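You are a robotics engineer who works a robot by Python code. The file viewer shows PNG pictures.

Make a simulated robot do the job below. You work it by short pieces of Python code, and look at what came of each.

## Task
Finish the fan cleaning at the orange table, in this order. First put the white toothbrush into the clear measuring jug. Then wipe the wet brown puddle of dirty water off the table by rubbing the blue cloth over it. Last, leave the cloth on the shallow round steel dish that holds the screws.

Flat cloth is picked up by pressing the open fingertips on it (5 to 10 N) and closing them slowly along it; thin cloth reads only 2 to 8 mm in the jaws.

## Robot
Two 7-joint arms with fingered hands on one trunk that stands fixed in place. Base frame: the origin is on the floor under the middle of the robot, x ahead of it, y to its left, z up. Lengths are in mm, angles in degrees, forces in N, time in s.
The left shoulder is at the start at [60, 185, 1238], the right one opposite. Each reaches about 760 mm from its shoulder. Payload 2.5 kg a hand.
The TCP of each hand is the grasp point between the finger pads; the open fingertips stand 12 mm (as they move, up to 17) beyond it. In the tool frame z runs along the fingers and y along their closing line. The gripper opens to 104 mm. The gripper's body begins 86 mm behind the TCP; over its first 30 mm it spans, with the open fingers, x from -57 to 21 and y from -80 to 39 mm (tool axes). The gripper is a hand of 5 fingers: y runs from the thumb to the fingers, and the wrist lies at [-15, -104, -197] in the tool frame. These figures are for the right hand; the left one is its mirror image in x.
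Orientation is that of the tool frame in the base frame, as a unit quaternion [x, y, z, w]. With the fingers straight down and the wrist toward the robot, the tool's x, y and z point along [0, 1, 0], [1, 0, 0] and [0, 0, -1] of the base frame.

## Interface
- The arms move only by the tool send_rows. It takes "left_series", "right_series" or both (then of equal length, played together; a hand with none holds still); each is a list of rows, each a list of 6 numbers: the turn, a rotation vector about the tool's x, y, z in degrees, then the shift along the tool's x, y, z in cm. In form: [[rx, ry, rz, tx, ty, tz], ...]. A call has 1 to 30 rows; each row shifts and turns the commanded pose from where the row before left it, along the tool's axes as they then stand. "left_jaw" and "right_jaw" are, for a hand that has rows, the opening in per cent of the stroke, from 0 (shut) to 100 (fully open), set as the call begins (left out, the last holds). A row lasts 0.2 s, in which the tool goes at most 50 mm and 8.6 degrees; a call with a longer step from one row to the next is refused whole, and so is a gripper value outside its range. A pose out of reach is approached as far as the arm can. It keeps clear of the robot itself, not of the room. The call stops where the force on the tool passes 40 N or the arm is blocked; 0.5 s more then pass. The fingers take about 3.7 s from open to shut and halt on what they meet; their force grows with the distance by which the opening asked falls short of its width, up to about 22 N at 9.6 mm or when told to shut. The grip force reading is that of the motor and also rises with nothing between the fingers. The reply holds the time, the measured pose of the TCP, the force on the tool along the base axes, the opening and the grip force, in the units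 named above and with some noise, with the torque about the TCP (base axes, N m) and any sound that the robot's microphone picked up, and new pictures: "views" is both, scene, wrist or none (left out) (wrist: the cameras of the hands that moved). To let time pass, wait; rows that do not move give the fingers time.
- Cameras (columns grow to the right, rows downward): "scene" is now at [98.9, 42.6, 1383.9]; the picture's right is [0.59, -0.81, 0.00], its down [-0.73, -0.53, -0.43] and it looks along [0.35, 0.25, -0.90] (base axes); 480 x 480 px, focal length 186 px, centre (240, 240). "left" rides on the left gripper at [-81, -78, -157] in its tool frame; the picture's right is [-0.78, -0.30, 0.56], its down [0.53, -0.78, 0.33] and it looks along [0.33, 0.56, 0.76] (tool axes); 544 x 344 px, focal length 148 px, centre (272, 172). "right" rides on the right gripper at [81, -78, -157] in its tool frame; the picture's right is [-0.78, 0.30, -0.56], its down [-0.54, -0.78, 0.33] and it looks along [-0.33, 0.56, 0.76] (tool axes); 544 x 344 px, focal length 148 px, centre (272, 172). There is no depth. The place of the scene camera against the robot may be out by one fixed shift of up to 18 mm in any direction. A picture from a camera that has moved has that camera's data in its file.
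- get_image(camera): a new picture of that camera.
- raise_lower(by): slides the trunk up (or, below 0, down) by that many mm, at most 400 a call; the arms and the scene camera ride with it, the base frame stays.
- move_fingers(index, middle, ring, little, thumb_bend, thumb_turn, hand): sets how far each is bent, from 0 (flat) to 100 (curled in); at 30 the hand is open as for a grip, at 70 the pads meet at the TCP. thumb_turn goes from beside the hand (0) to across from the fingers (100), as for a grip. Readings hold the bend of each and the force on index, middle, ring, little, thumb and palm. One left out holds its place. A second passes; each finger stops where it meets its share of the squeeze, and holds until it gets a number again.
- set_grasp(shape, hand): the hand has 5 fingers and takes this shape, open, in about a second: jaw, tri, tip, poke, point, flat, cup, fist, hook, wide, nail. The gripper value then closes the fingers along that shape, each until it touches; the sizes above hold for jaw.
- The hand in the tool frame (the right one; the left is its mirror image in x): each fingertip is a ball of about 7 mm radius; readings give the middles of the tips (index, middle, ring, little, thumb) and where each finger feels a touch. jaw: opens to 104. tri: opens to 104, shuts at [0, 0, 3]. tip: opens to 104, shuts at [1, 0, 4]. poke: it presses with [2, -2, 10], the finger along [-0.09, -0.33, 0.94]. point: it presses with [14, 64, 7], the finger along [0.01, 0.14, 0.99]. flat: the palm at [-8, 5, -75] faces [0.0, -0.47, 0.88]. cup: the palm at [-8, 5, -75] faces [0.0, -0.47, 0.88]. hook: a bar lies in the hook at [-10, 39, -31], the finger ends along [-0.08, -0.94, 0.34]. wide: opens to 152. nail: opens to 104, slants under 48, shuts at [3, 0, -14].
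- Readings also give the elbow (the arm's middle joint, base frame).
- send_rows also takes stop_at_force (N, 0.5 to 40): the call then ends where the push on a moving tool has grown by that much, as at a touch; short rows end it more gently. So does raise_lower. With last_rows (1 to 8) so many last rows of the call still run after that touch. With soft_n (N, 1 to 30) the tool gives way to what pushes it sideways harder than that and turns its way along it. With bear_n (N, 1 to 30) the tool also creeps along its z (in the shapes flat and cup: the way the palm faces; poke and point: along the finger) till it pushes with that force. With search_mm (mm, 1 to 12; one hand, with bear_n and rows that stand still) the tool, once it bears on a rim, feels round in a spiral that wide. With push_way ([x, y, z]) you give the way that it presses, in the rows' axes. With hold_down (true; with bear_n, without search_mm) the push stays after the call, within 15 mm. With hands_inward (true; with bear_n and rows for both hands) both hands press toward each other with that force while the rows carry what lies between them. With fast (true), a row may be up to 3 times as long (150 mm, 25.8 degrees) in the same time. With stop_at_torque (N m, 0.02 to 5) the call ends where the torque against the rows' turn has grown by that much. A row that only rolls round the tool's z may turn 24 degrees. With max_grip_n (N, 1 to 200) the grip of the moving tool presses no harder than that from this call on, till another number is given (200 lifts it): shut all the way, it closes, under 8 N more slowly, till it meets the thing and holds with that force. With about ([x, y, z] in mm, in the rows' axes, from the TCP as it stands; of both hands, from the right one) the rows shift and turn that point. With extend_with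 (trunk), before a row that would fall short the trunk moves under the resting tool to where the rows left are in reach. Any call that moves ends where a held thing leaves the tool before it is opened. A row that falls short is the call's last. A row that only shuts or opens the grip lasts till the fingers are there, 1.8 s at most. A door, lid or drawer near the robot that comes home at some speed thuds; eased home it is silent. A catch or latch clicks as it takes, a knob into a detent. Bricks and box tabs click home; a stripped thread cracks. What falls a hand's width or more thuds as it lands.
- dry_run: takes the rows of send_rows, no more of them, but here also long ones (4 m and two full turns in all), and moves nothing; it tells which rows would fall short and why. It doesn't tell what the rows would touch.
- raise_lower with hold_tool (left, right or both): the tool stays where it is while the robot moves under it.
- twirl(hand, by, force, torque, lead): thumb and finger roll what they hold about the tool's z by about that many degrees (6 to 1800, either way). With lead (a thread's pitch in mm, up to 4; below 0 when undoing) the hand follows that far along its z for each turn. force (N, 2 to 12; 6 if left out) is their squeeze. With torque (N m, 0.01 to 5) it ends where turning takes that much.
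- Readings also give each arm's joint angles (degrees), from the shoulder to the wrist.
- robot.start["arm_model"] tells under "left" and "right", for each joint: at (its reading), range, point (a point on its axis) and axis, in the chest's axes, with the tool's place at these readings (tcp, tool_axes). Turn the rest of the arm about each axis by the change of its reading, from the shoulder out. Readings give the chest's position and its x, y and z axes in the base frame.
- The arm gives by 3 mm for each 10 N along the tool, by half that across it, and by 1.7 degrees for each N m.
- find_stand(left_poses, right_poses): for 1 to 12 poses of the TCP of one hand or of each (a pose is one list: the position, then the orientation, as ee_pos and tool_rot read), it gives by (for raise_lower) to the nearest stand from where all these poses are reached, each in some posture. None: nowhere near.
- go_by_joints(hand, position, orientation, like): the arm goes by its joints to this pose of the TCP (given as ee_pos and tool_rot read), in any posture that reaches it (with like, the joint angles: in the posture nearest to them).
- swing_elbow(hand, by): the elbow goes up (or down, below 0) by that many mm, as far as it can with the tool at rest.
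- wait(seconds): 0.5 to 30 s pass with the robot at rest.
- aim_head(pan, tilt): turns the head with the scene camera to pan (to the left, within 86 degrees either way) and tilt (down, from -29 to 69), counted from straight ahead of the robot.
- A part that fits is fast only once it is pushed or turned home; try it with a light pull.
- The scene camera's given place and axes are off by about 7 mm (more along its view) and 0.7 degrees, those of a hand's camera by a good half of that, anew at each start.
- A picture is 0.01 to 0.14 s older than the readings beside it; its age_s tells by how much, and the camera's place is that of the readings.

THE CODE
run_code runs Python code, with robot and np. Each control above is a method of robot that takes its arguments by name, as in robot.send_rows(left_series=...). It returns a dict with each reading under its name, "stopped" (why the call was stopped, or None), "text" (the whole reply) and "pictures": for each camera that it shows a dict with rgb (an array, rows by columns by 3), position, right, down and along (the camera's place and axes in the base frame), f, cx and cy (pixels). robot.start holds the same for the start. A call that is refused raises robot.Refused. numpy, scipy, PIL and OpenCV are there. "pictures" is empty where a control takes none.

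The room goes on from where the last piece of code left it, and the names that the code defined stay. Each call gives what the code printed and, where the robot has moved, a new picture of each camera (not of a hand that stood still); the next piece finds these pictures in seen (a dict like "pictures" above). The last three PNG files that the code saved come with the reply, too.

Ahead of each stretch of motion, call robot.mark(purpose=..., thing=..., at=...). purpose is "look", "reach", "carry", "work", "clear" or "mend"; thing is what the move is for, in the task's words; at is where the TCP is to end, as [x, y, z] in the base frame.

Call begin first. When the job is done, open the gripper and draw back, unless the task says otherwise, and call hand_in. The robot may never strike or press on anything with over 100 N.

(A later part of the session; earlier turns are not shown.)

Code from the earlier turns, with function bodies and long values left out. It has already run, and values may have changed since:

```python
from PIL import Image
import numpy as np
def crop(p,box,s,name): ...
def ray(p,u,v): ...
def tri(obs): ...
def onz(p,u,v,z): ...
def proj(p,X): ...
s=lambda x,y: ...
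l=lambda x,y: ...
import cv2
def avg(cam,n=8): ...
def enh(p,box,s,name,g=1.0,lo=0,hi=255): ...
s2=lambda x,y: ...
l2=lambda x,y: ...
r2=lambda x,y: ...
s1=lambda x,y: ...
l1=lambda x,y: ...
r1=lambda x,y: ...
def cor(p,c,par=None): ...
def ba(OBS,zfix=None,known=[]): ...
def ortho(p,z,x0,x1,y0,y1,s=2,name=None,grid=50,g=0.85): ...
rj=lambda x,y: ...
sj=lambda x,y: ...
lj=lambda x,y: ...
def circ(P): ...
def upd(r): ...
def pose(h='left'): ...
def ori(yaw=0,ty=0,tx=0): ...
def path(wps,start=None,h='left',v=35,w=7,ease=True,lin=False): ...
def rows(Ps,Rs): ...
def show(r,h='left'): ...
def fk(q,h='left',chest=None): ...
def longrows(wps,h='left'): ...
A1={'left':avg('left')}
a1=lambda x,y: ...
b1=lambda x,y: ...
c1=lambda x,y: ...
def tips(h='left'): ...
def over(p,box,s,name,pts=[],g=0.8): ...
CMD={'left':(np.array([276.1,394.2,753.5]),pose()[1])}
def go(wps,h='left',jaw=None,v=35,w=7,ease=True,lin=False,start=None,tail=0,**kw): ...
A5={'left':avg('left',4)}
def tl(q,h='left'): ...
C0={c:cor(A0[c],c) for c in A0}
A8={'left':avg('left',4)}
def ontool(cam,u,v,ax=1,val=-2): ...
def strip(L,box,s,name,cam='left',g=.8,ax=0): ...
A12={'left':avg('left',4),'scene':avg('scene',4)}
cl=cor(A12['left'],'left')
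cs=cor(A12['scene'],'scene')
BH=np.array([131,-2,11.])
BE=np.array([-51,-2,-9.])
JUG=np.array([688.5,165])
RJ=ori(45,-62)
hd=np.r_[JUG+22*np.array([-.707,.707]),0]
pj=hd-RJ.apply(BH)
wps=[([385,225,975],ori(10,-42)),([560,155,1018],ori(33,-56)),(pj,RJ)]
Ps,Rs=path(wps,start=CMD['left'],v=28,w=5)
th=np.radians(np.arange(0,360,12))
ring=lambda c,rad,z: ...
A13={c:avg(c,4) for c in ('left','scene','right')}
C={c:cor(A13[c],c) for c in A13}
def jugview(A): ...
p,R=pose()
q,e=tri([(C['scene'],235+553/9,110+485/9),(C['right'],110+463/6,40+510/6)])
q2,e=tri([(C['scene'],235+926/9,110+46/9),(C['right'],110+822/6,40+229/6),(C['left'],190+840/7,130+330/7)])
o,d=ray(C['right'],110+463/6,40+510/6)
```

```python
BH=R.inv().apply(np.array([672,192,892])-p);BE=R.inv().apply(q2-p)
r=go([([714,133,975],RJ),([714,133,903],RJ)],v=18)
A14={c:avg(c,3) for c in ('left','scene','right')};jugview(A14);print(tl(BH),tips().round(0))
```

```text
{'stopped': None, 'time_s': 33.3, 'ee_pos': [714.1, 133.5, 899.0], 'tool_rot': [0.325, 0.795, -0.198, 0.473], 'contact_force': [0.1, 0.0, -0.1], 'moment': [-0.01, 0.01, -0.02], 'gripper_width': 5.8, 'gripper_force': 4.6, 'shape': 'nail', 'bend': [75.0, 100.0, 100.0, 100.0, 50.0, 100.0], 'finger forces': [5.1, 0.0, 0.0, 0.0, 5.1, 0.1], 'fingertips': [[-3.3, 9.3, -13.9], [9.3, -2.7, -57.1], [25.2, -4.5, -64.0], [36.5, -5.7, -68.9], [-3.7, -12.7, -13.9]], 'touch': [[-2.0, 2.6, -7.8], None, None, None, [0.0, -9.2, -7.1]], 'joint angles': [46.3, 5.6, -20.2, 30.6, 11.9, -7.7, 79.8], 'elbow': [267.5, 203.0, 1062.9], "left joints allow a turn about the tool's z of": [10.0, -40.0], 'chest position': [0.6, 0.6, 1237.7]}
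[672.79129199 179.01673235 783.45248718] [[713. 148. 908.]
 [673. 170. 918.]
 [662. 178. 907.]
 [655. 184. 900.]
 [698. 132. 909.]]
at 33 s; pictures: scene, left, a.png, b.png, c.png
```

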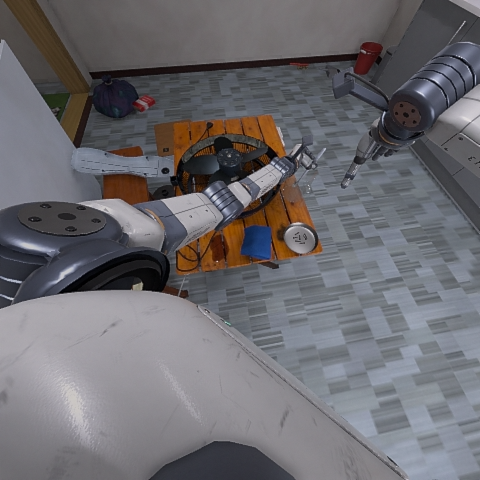

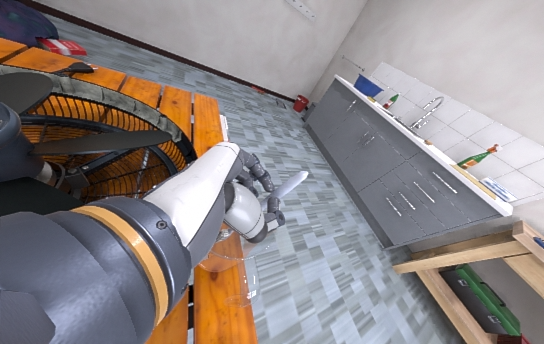

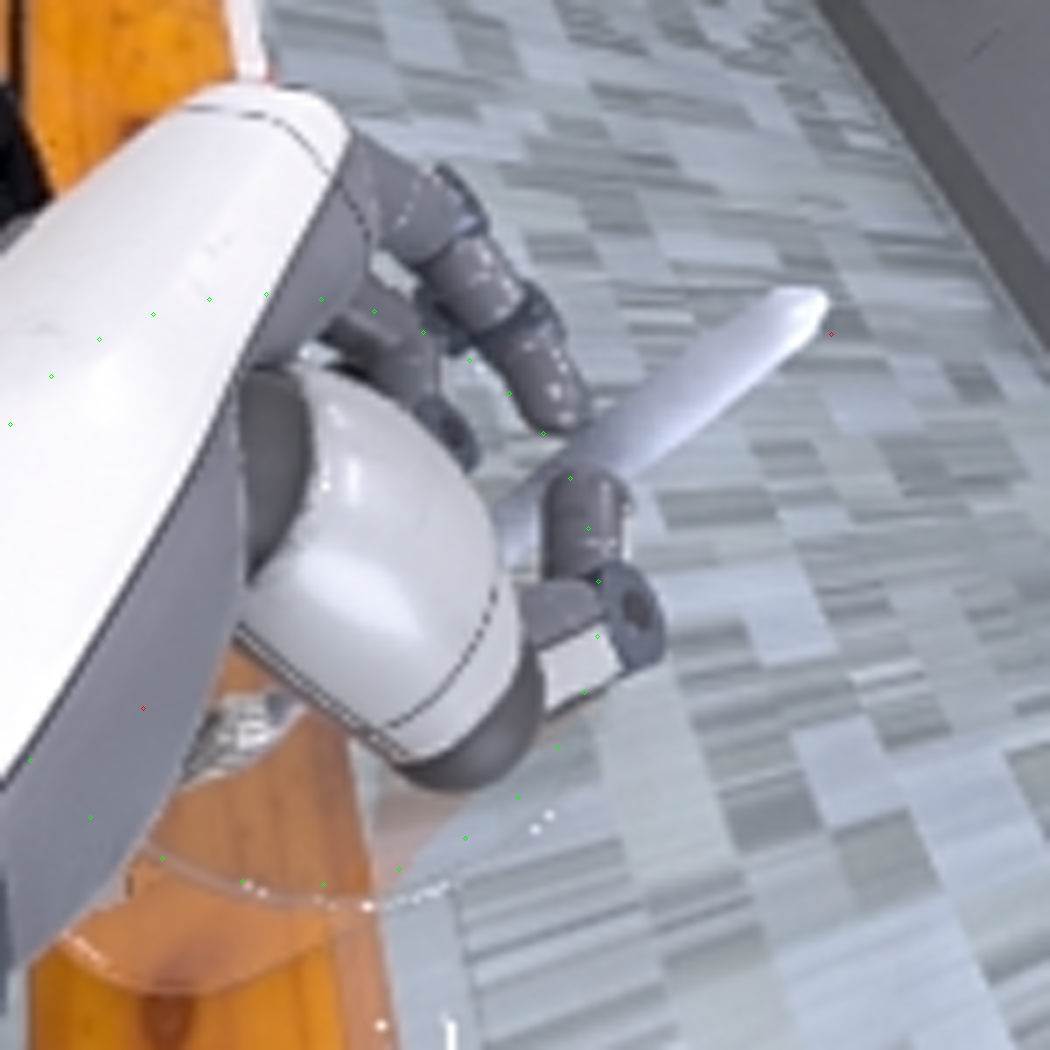

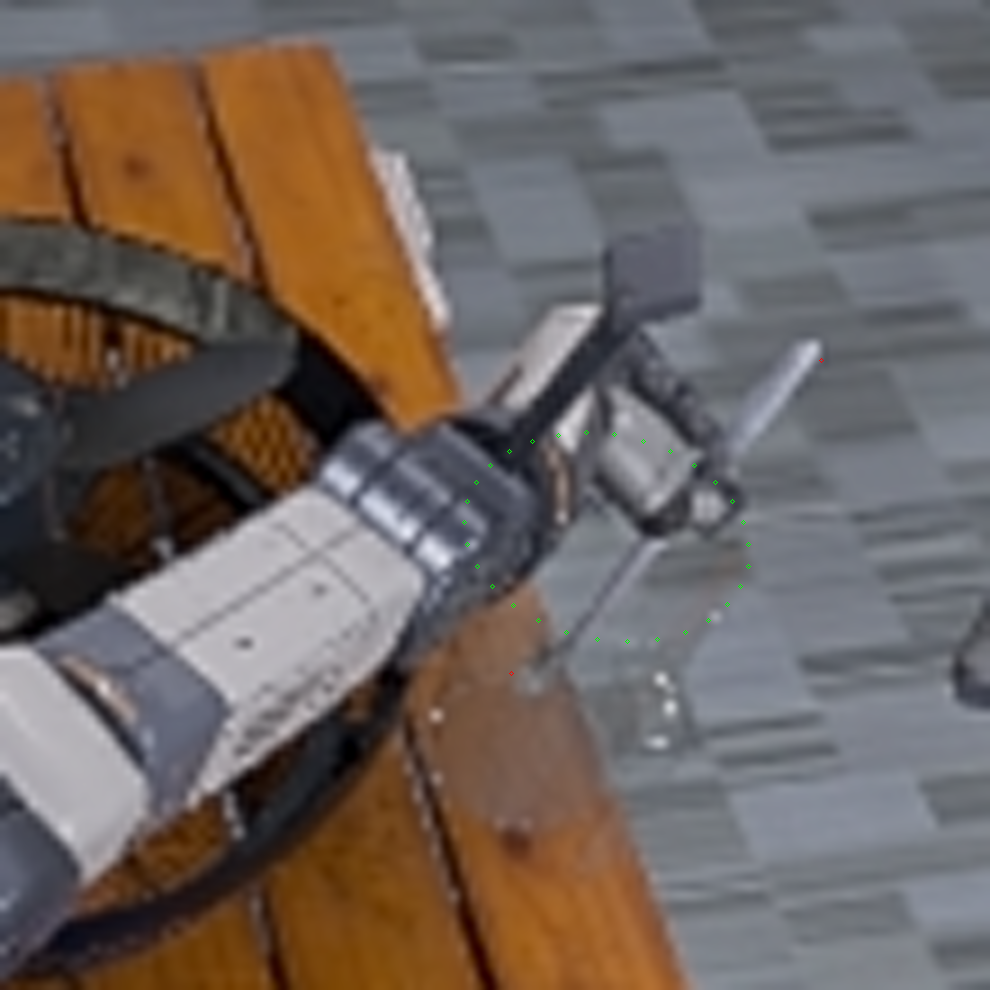

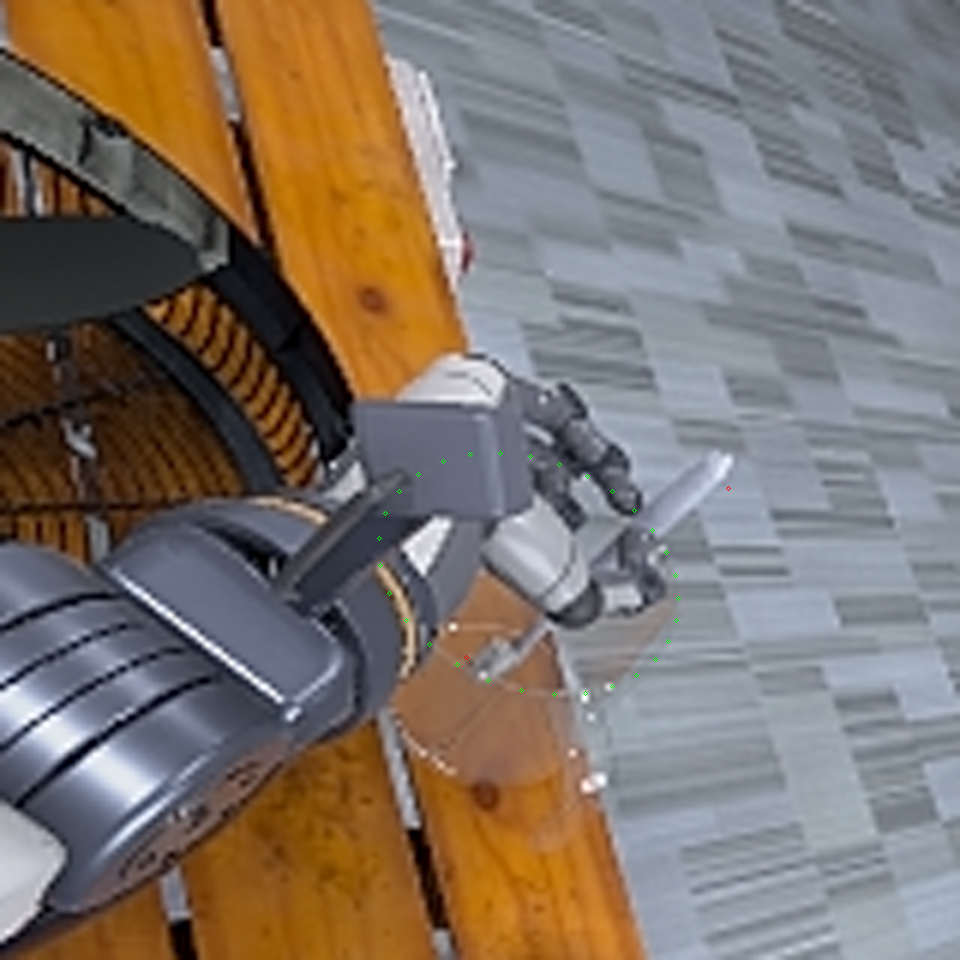

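```python
robot.mark(purpose='clear',thing='white toothbrush',at=[714,133,900])
r=upd(robot.send_rows(left_series=[[0.]*6]*2,left_jaw=30));show(r);print(r['text'][-300:])
A15={c:avg(c,4) for c in ('left','scene','right')};jugview(A15)
```

```text
{'stopped': None, 'time_s': 34.8, 'ee_pos': [714.0, 134.0, 899.1], 'tool_rot': [0.325, 0.795, -0.199, 0.472], 'contact_force': [0.8, 0.2, 0.5], 'mean force': [0.09, 0.05, -0.08], 'moment': [-0.01, -0.02, 0.04], 'gripper_width': 31.2, 'gripper_force': 0.1, 'shape': 'nail', 'bend': [70.0, 93.0, 95.0, 97.0, 50.0, 100.0], 'finger forces': [0.1, 0.0, 0.1, 0.0, 0.1, 0.0], 'fingertips': [[-2.9, 23.2, -13.9], [8.5, -3.9, -46.7], [24.2, -7.2, -55.6], [36.3, -8.3, -62.2], [-2.3, -23.2, -14.9]], 'joint angles': [46.3, 5.6, -20.2, 30.8, 11.8, -7.9, 79.8], 'elbow': [271.5, 204.2, 1066.8], "left joints allow a turn about the tool's z of": [10.0, -40.0], 'chest position': [0.5, 0.6, 1237.7]}
86.9, -124.5, 84.1, -108.8]
right_elbow: [325.0, -237.3, 1245.8]
left joints allow a turn about the tool's z of: [10.0, -40.0]
trunk travel left (down, up): [-633.0, 307.0]
chest position: [0.5, 0.6, 1237.7]
chest axes: [[1.0, 0.0, 0.0], [0.0, 1.0, 0.0], [0.0, 0.0, 1.0]]
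head pan, tilt: [35.9, 64.4]
at 35 s; pictures: scene, left, a.png, b.png, c.png
```

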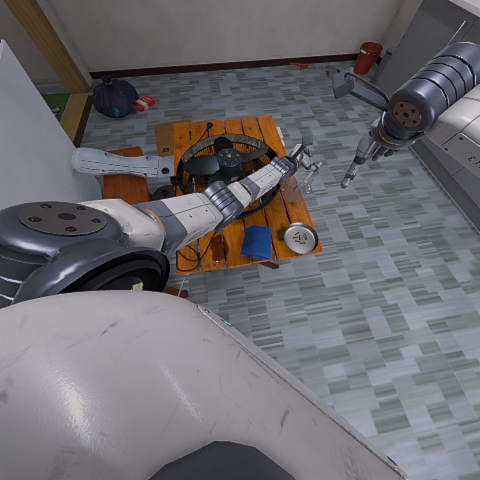

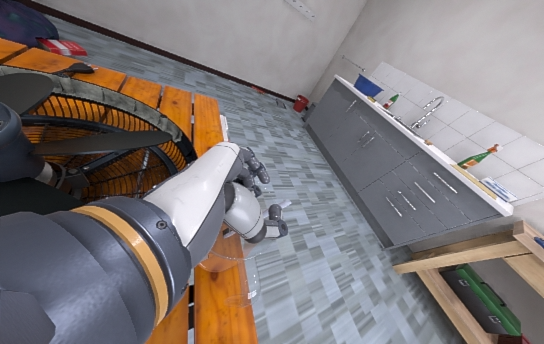

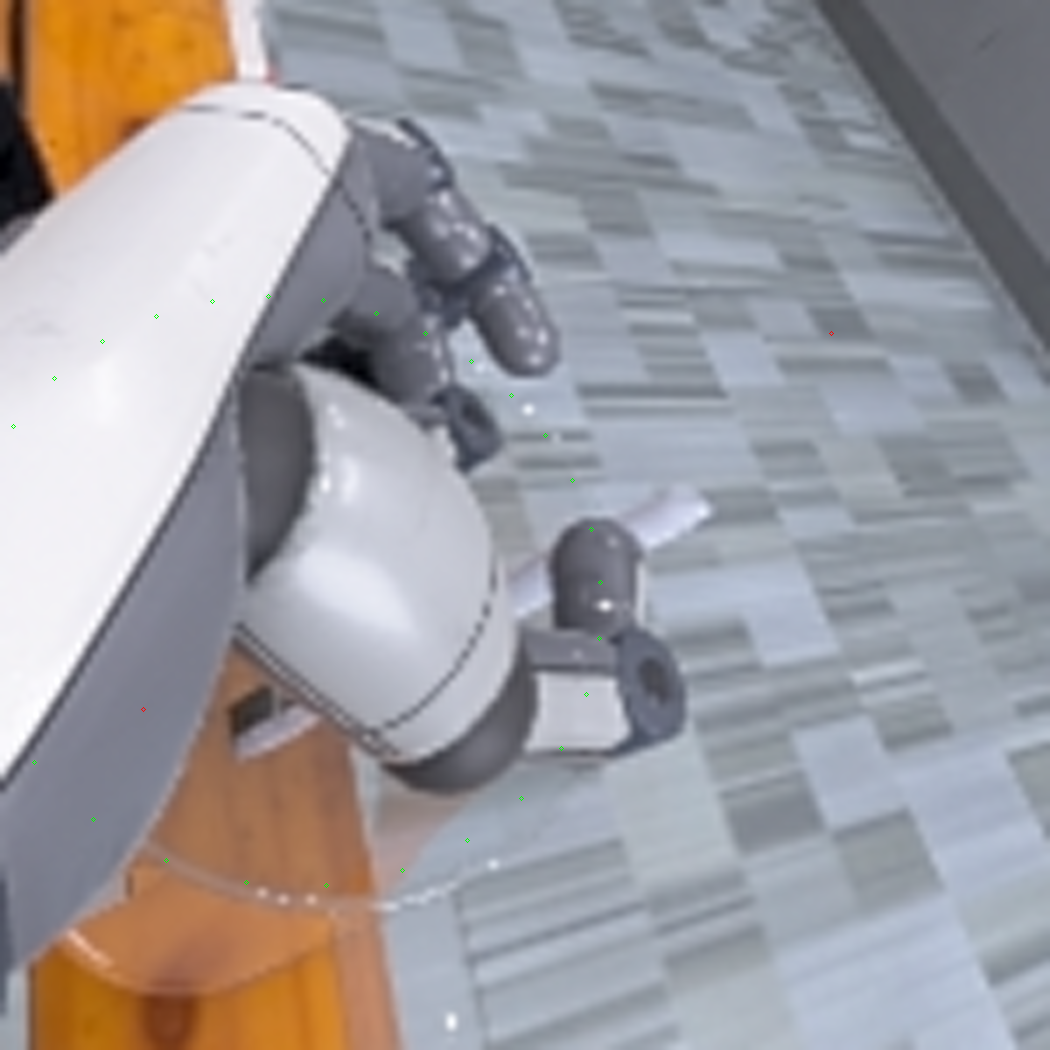

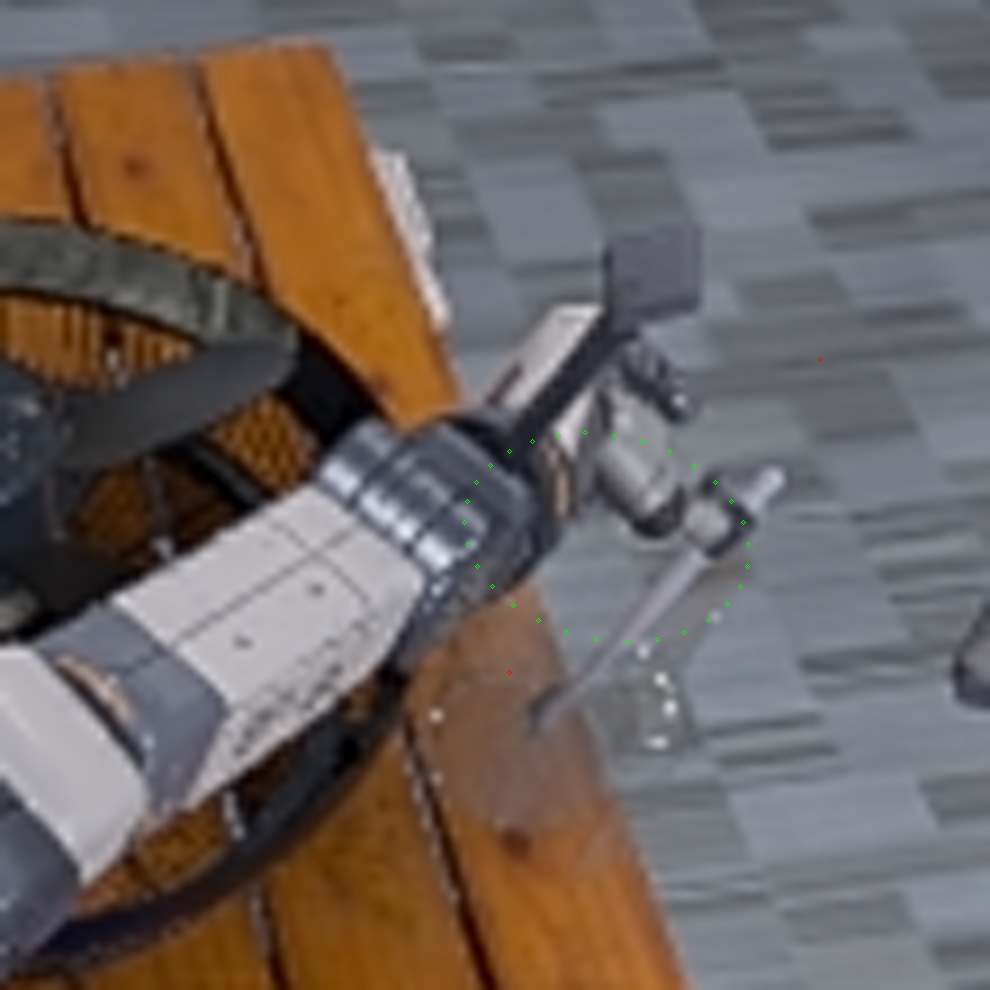

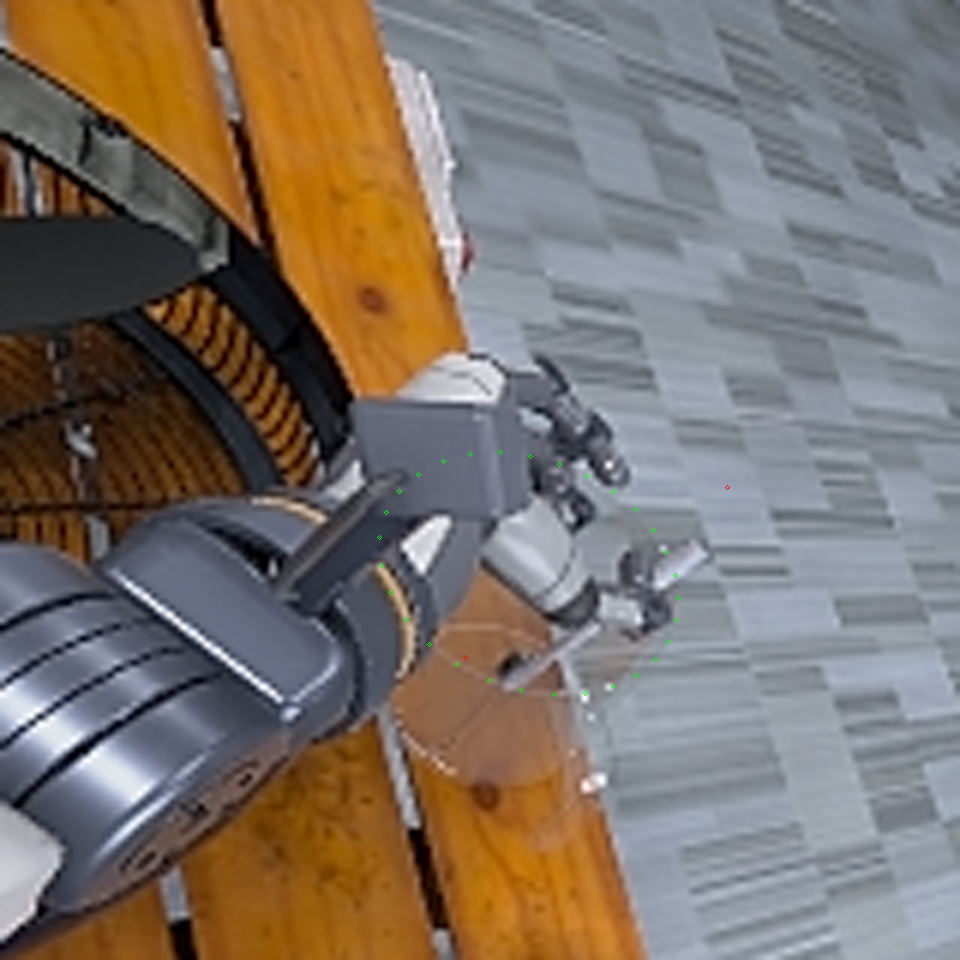

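```python
def look(cam,target,fov_mm=220,W=900,H=600,g=.7):
    o=cam['position'];a=np.array(target,float)-o;D=np.linalg.norm(a);a/=D
    rt=np.cross(a,[0,0,1.]);rt/=np.linalg.norm(rt);dn=np.cross(a,rt);f=W*D/fov_mm
    u,v=np.meshgrid(np.arange(W)+.5-W/2,np.arange(H)+.5-H/2)
    uv=proj(cam,o+100*(a+u[...,None]/f*rt+v[...,None]/f*dn))-.5
    im=cv2.remap(cam['rgb'],uv[...,0].astype(np.float32),uv[...,1].astype(np.float32),cv2.INTER_CUBIC)
    return dict(rgb=(255*(im/255)**g).astype(np.uint8),position=o,right=rt,down=dn,along=a,f=f,cx=W/2,cy=H/2)
V=[look(cor(q['left'],'left'),[389,163,735],H=500) for q in (A1,A5,A8,A12)]
Image.fromarray(np.vstack([V[0]['rgb'],V[1]['rgb']])).save('a.png')
Image.fromarray(np.vstack([V[2]['rgb'],V[3]['rgb']])).save('b.png')
V+= [look(C0['scene'],[389,163,735],H=700),look(C0['right'],[389,163,735],H=700)]
Image.fromarray(np.vstack([V[4]['rgb'],V[5]['rgb']])).save('c.png')
```

```text
at 35 s; pictures: a.png, b.png, c.png
```

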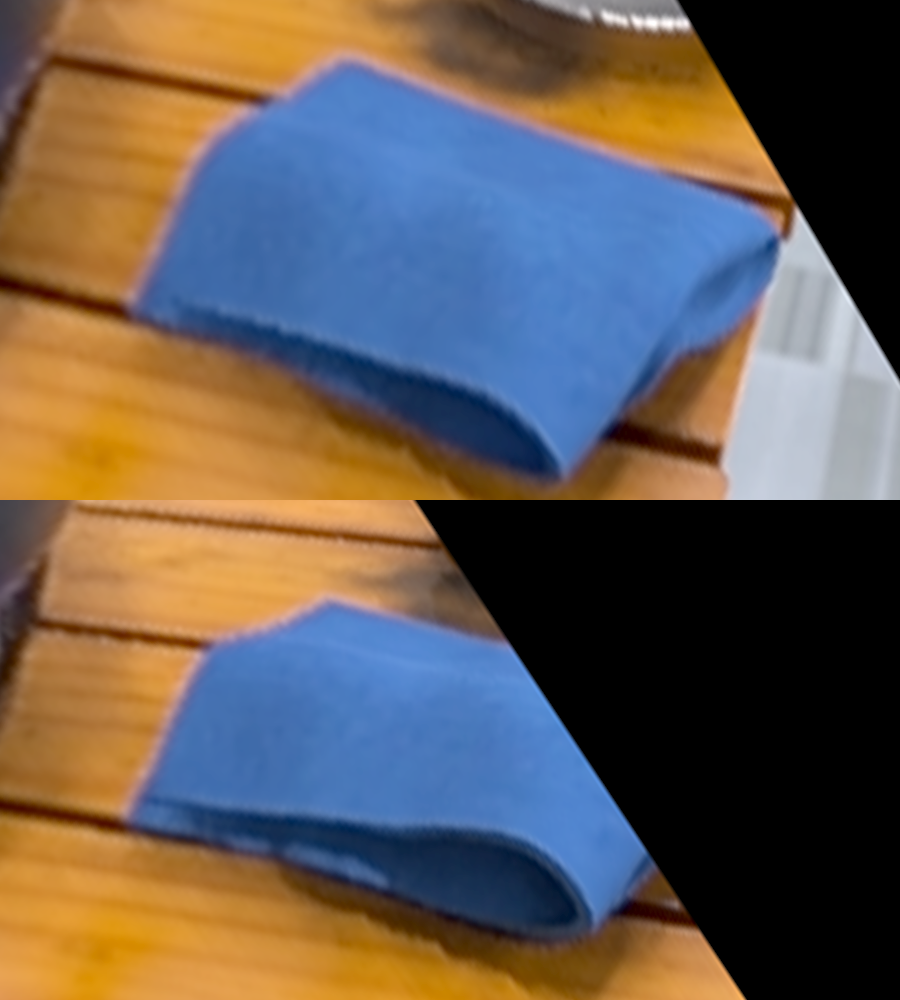

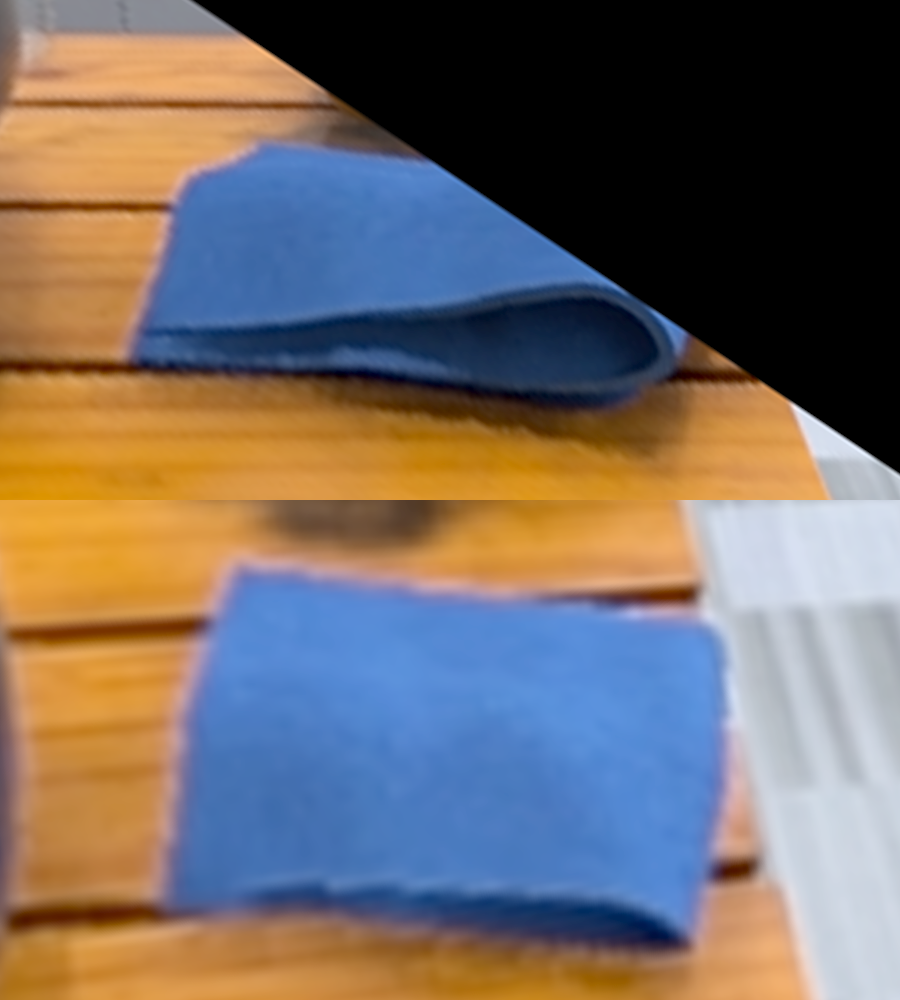

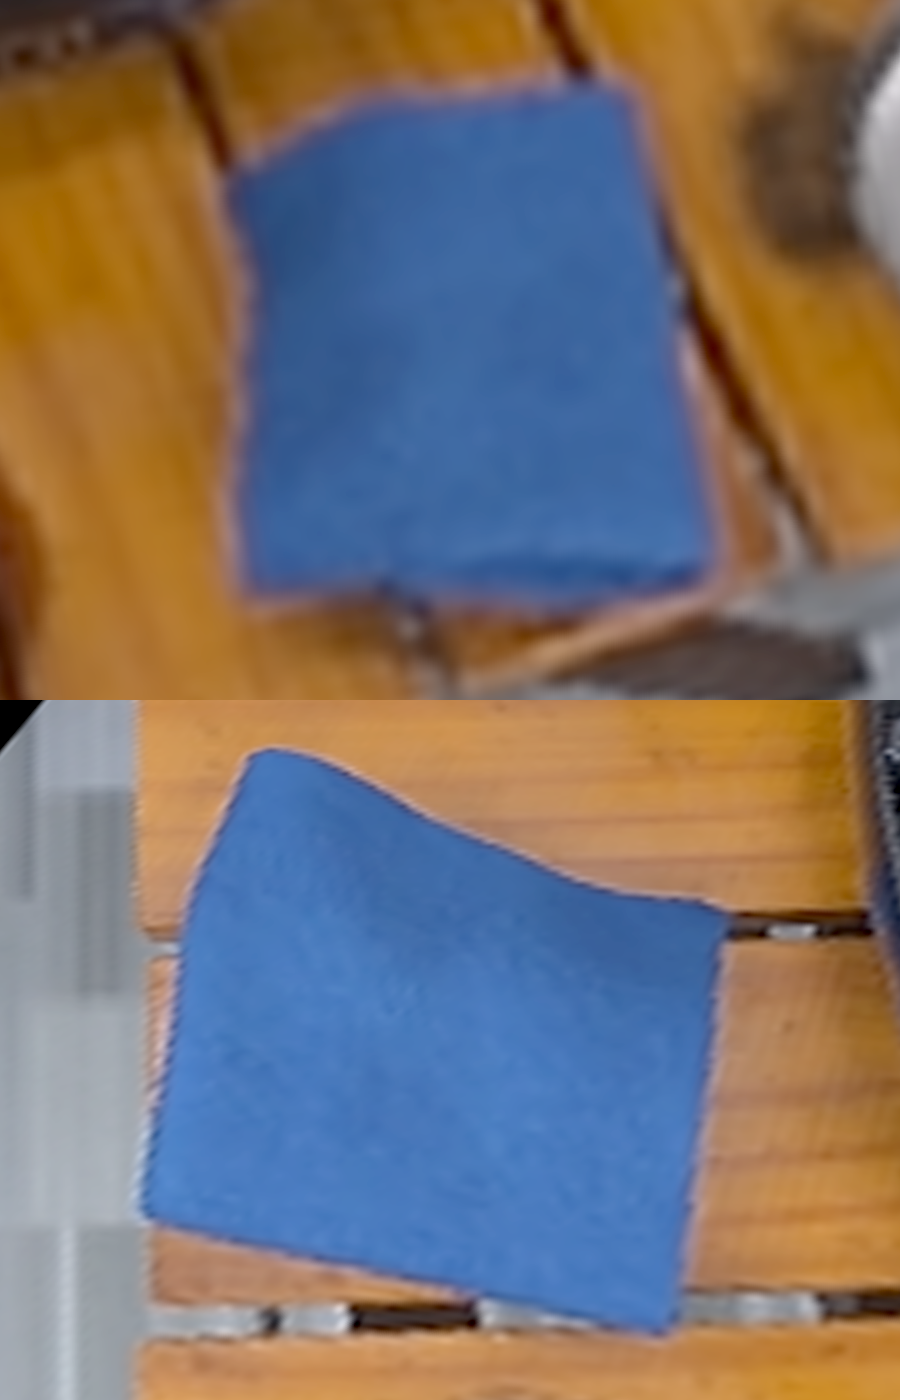

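```python
RC=ori(29.5,0)
ua=np.array([np.cos(np.radians(29.5)),np.sin(np.radians(29.5)),0]);ub=np.array([-ua[1],ua[0],0])
pc=np.array([333.5,131.5,0])+60*ua-7*ub;print(pc)
wps=[([704,140,950],ori(44,-59)),([550,150,945],ori(37,-30)),(pc+[0,0,820],RC)]
print(robot.dry_run(left_series=rows(*path(wps,start=CMD['left'],v=38,w=7)))['text'])
robot.mark(purpose='reach',thing='blue cloth',at=[float(pc[0]),float(pc[1]),738])
r=go(wps,v=38,w=7,jaw=100)
r=upd(robot.set_grasp(shape='jaw',hand='left'));show(r)
A16={c:avg(c,4) for c in ('left','scene','right')};C={c:cor(A16[c],c) for c in A16}
T=tips();T[:,2]=738
over(A16['left'],(220,110,400,290),6,'a.png',[(C['left'],T,0,(0,255,0))])
enh(A16['right'],(130,90,260,270),6,'b.png')
```

```text
[389.16830668 154.95292373   0.        ]
every row is in reach
left fingertips at the last pose, as now bent (base frame): [[411.0, 165.0, 832.0], [382.0, 161.0, 865.0], [372.0, 173.0, 874.0], [365.0, 182.0, 880.0], [371.0, 142.0, 833.0]]
{'stopped': None, 'time_s': 37.9, 'ee_pos': [389.8, 154.2, 819.0], 'tool_rot': [0.503, 0.864, -0.004, -0.002], 'contact_force': [-0.1, 0.7, 0.7], 'moment': [-0.01, 0.01, -0.01], 'gripper_width': 93.1, 'gripper_force': 0.0, 'shape': 'nail', 'bend': [31.0, 93.0, 95.0, 96.0, 33.0, 97.0], 'finger forces': [0.1, 0.1, 0.0, 0.0, 0.0, 0.2], 'fingertips': [[-0.6, 57.4, 2.4], [8.5, -3.9, -46.7], [25.6, -6.4, -54.4], [36.3, -8.3, -62.2], [-0.6, -58.8, 0.5]], 'joint angles': [10.3, 29.9, -44.8, 112.0, -7.2, -89.0, 77.0], 'elbow': [116.5, 306.4, 1003.0], "left joints allow a turn about the tool's z of": [250.0, -60.0], 'chest position': [0.5, 0.6, 1237.7]}
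{'stopped': None, 'time_s': 38.9, 'ee_pos': [389.9, 154.2, 818.3], 'tool_rot': [0.503, 0.864, -0.004, -0.002], 'contact_force': [0.7, 0.2, -0.3], 'moment': [-0.02, -0.03, 0.0], 'gripper_width': 99.7, 'gripper_force': 0.0, 'shape': 'jaw', 'bend': [31.0, 32.0, 36.0, 42.0, 30.0, 97.0], 'finger forces': [0.1, 0.1, 0.0, 0.0, 0.0, 0.0], 'fingertips': [[-6.2, 59.2, 1.5], [10.9, 56.2, 4.5], [27.2, 51.0, 1.9], [43.3, 46.3, -13.5], [0.3, -60.0, 2.0]], 'joint angles': [10.4, 29.9, -44.7, 112.2, -7.1, -89.1, 77.0], 'elbow': [116.0, 309.2, 1003.5], 'chest position': [0.5, 0.6, 1237.7]}
at 39 s; pictures: scene, left, a.png, b.png
```

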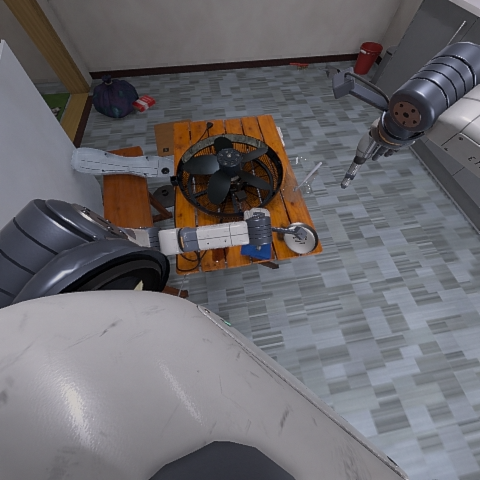

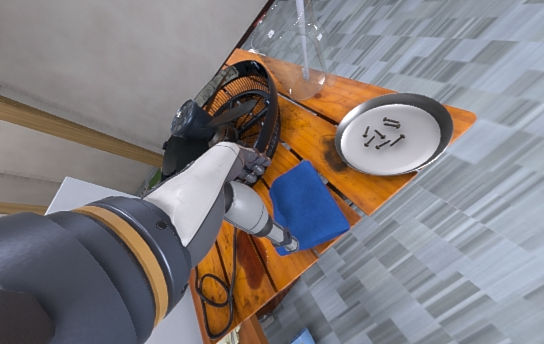

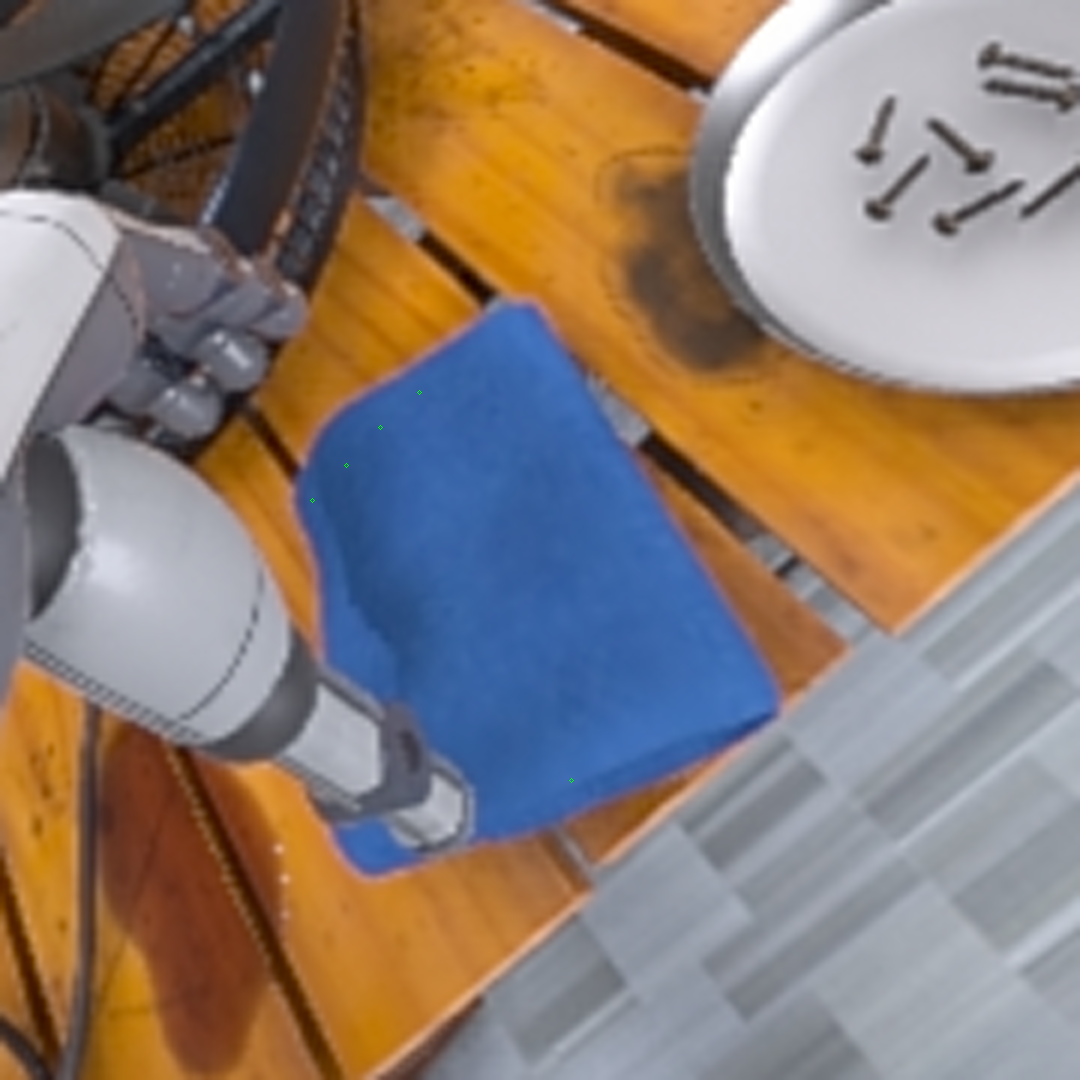

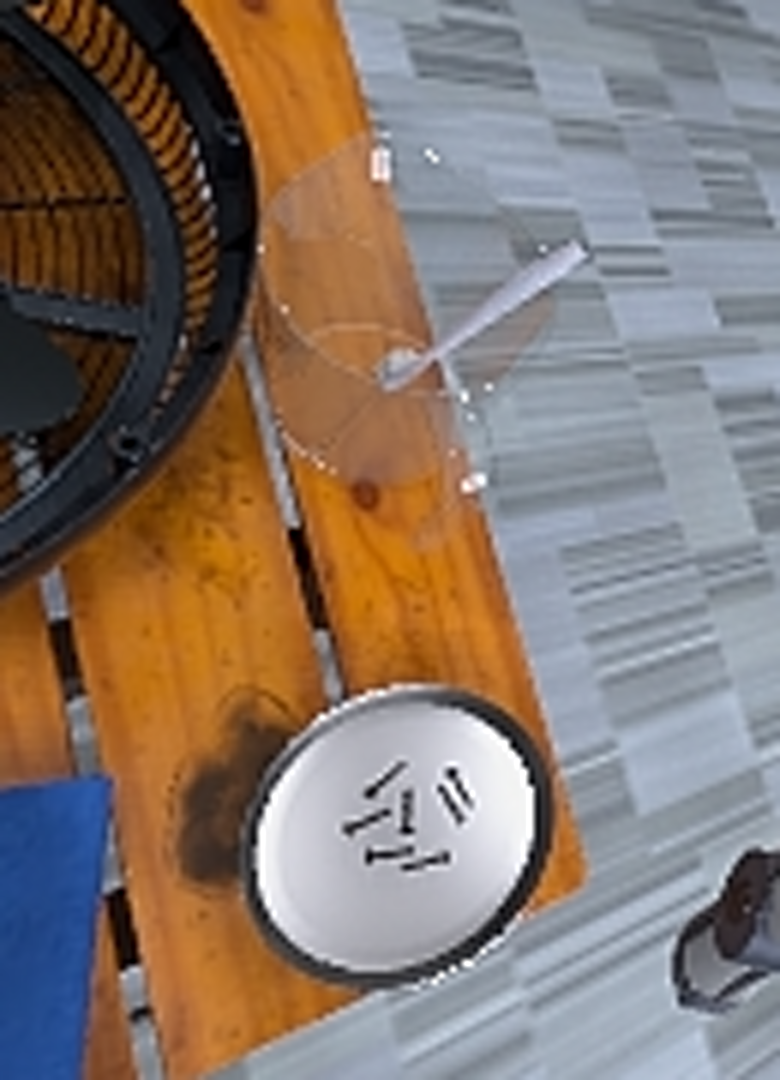

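```python
pc2=pc-1*ua-2*ub
r=go([(pc2+[0,0,765],RC)],v=18,jaw=88)
r=go([(pc2+[0,0,728],RC)],v=5,ease=False,stop_at_force=6)
A17={c:avg(c,3) for c in ('left','right')};C={c:cor(A17[c],c) for c in A17}
enh(A17['left'],(200,110,380,290),6,'a.png',.8);print(tips().round(0))
```

```text
{'stopped': None, 'time_s': 40.5, 'ee_pos': [389.4, 152.8, 762.5], 'tool_rot': [0.503, 0.864, -0.004, -0.002], 'contact_force': [-0.9, -0.4, 0.0], 'moment': [0.03, -0.01, 0.0], 'gripper_width': 89.2, 'gripper_force': 0.1, 'shape': 'jaw', 'bend': [35.0, 35.0, 35.0, 35.0, 37.0, 98.0], 'finger forces': [0.0, 0.0, 0.1, 0.0, 0.0, 0.0], 'fingertips': [[-6.3, 53.0, 4.2], [10.2, 53.3, 4.4], [26.9, 52.5, -0.3], [42.7, 53.2, -17.3], [0.4, -54.2, 2.0]], 'joint angles': [8.1, 27.3, -46.6, 100.8, -11.5, -78.7, 80.6], 'elbow': [108.6, 298.4, 995.2], "left joints allow a turn about the tool's z of": [80.0, -140.0], 'chest position': [0.5, 0.6, 1237.7]}
{'stopped': "stopped in row 8 (left hand): the force on the tool changed by as much as was asked; the commanded pose now lies on the row's line, as far along as the tool got", 'time_s': 42.5, 'ee_pos': [390.4, 153.6, 740.8], 'tool_rot': [0.503, 0.864, 0.001, 0.001], 'contact_force': [-0.3, 0.2, 3.2], 'moment': [0.09, -0.12, -0.02], 'gripper_width': 93.4, 'gripper_force': 0.1, 'shape': 'jaw', 'bend': [35.0, 35.0, 35.0, 35.0, 33.0, 98.0], 'finger forces': [0.1, 0.0, 0.1, 0.0, 0.0, 0.0], 'fingertips': [[-6.3, 53.0, 4.2], [10.9, 51.9, 3.9], [26.9, 52.5, -0.3], [42.7, 53.2, -17.3], [-0.4, -54.2, 3.5]], 'joint angles': [7.4, 25.7, -47.2, 95.6, -14.3, -74.4, 82.5], 'elbow': [107.5, 285.4, 992.2], "left joints allow a turn about the tool's z of": [80.0, -130.0], 'chest position': [0.0, 0.4, 1237.7]}
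[[440. 174. 737.]
 [430. 189. 737.]
 [423. 203. 741.]
 [416. 217. 758.]
 [343. 126. 737.]]
at 43 s; pictures: scene, left, a.png
```

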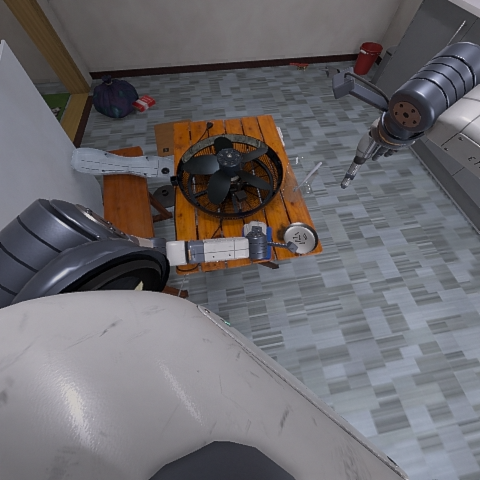

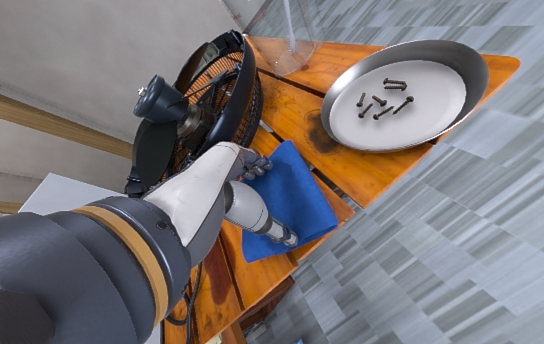

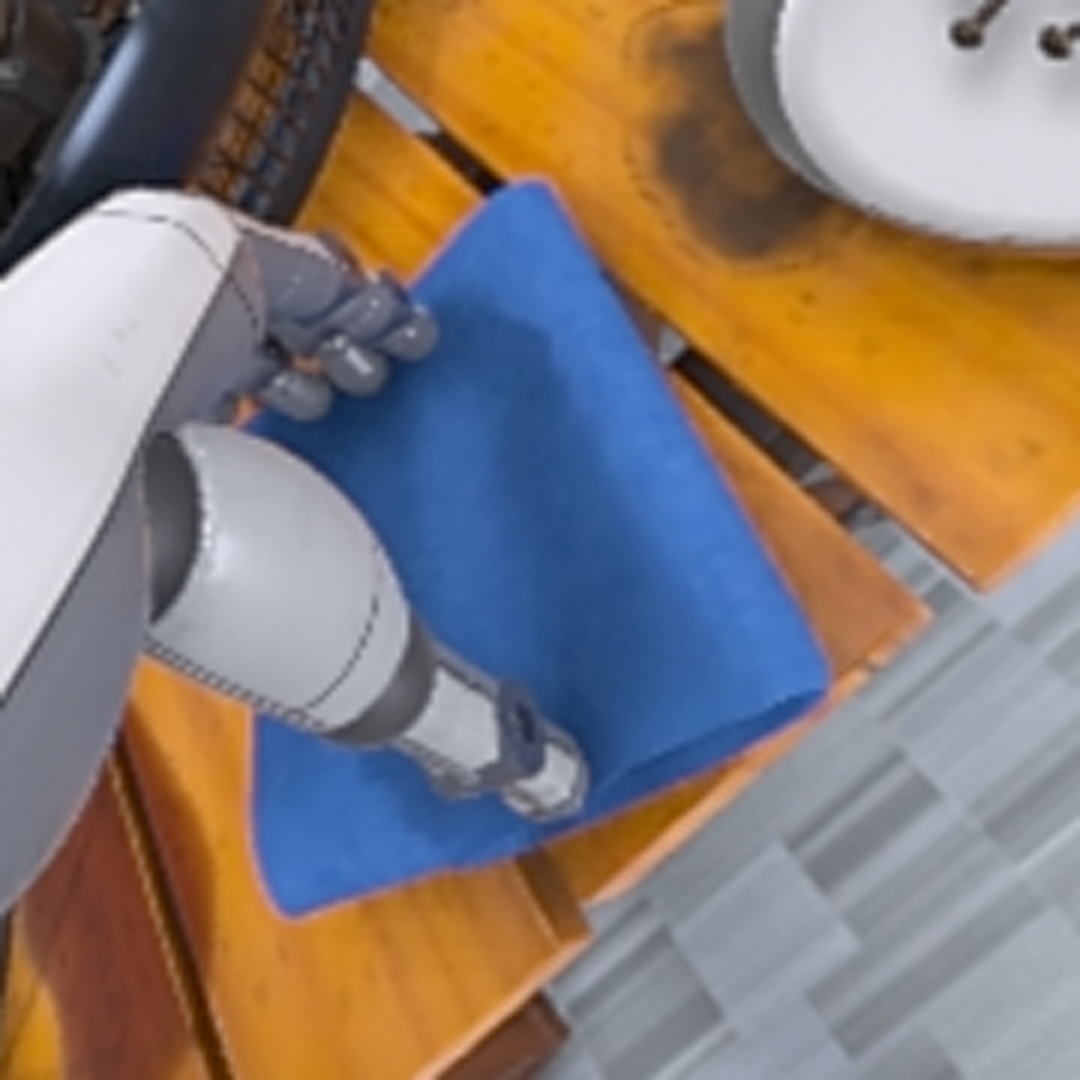

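```python
Z=[0.]*6
r=upd(robot.send_rows(left_series=[Z]*4,bear_n=7));show(r)
r=upd(robot.send_rows(left_series=[Z]*19,left_jaw=0,max_grip_n=200,bear_n=7));show(r);CMD['left']=pose()
A18={c:avg(c,3) for c in ('left','right','scene')};C={c:cor(A18[c],c) for c in A18}
enh(A18['left'],(200,110,380,290),6,'a.png',.8);print(tips().round(0))
enh(A18['right'],(0,180,200,344),5,'b.png',.8)
```

```text
{'stopped': None, 'time_s': 43.6, 'ee_pos': [390.1, 152.2, 740.1], 'tool_rot': [0.505, 0.863, 0.005, -0.001], 'contact_force': [-0.4, -0.9, 5.3], 'mean force': [-0.6, -1.0, 5.03], 'moment': [0.15, -0.15, -0.01], 'gripper_width': 93.6, 'gripper_force': 1.0, 'shape': 'jaw', 'bend': [35.0, 35.0, 35.0, 35.0, 33.0, 98.0], 'finger forces': [0.0, 0.1, 0.0, 0.0, 0.0, 0.0], 'fingertips': [[-6.3, 53.0, 4.2], [10.7, 53.4, 3.9], [26.9, 52.5, -0.3], [42.7, 53.2, -17.3], [-0.4, -54.2, 3.5]], 'joint angles': [7.4, 25.5, -47.4, 95.4, -14.6, -74.5, 82.4], 'elbow': [108.1, 288.5, 991.3], "left joints allow a turn about the tool's z of": [80.0, -130.0], 'chest position': [0.0, 0.4, 1237.8]}
{'stopped': None, 'time_s': 48.0, 'ee_pos': [390.6, 151.6, 739.6], 'tool_rot': [0.504, 0.864, 0.002, -0.001], 'contact_force': [2.2, 0.4, 7.3], 'mean force': [1.34, 0.65, 6.77], 'moment': [0.05, -0.06, -0.07], 'gripper_width': 14.0, 'gripper_force': 21.9, 'shape': 'jaw', 'bend': [63.0, 64.0, 68.0, 69.0, 66.0, 100.0], 'finger forces': [0.1, 0.0, 0.1, 0.0, 0.1, 0.0], 'fingertips': [[-4.4, 15.8, 4.5], [12.5, 14.9, 2.9], [28.0, 10.9, 1.0], [42.7, 9.6, -11.5], [-3.2, -6.9, 0.0]], 'joint angles': [7.6, 25.3, -47.1, 95.0, -14.4, -74.2, 82.2], 'elbow': [106.5, 286.9, 990.0], "left joints allow a turn about the tool's z of": [80.0, -130.0], 'chest position': [0.2, 0.4, 1237.7]}
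[[407. 156. 735.]
 [397. 170. 737.]
 [386. 181. 739.]
 [378. 193. 751.]
 [386. 145. 740.]]
at 48 s; pictures: scene, left, a.png, b.png
```

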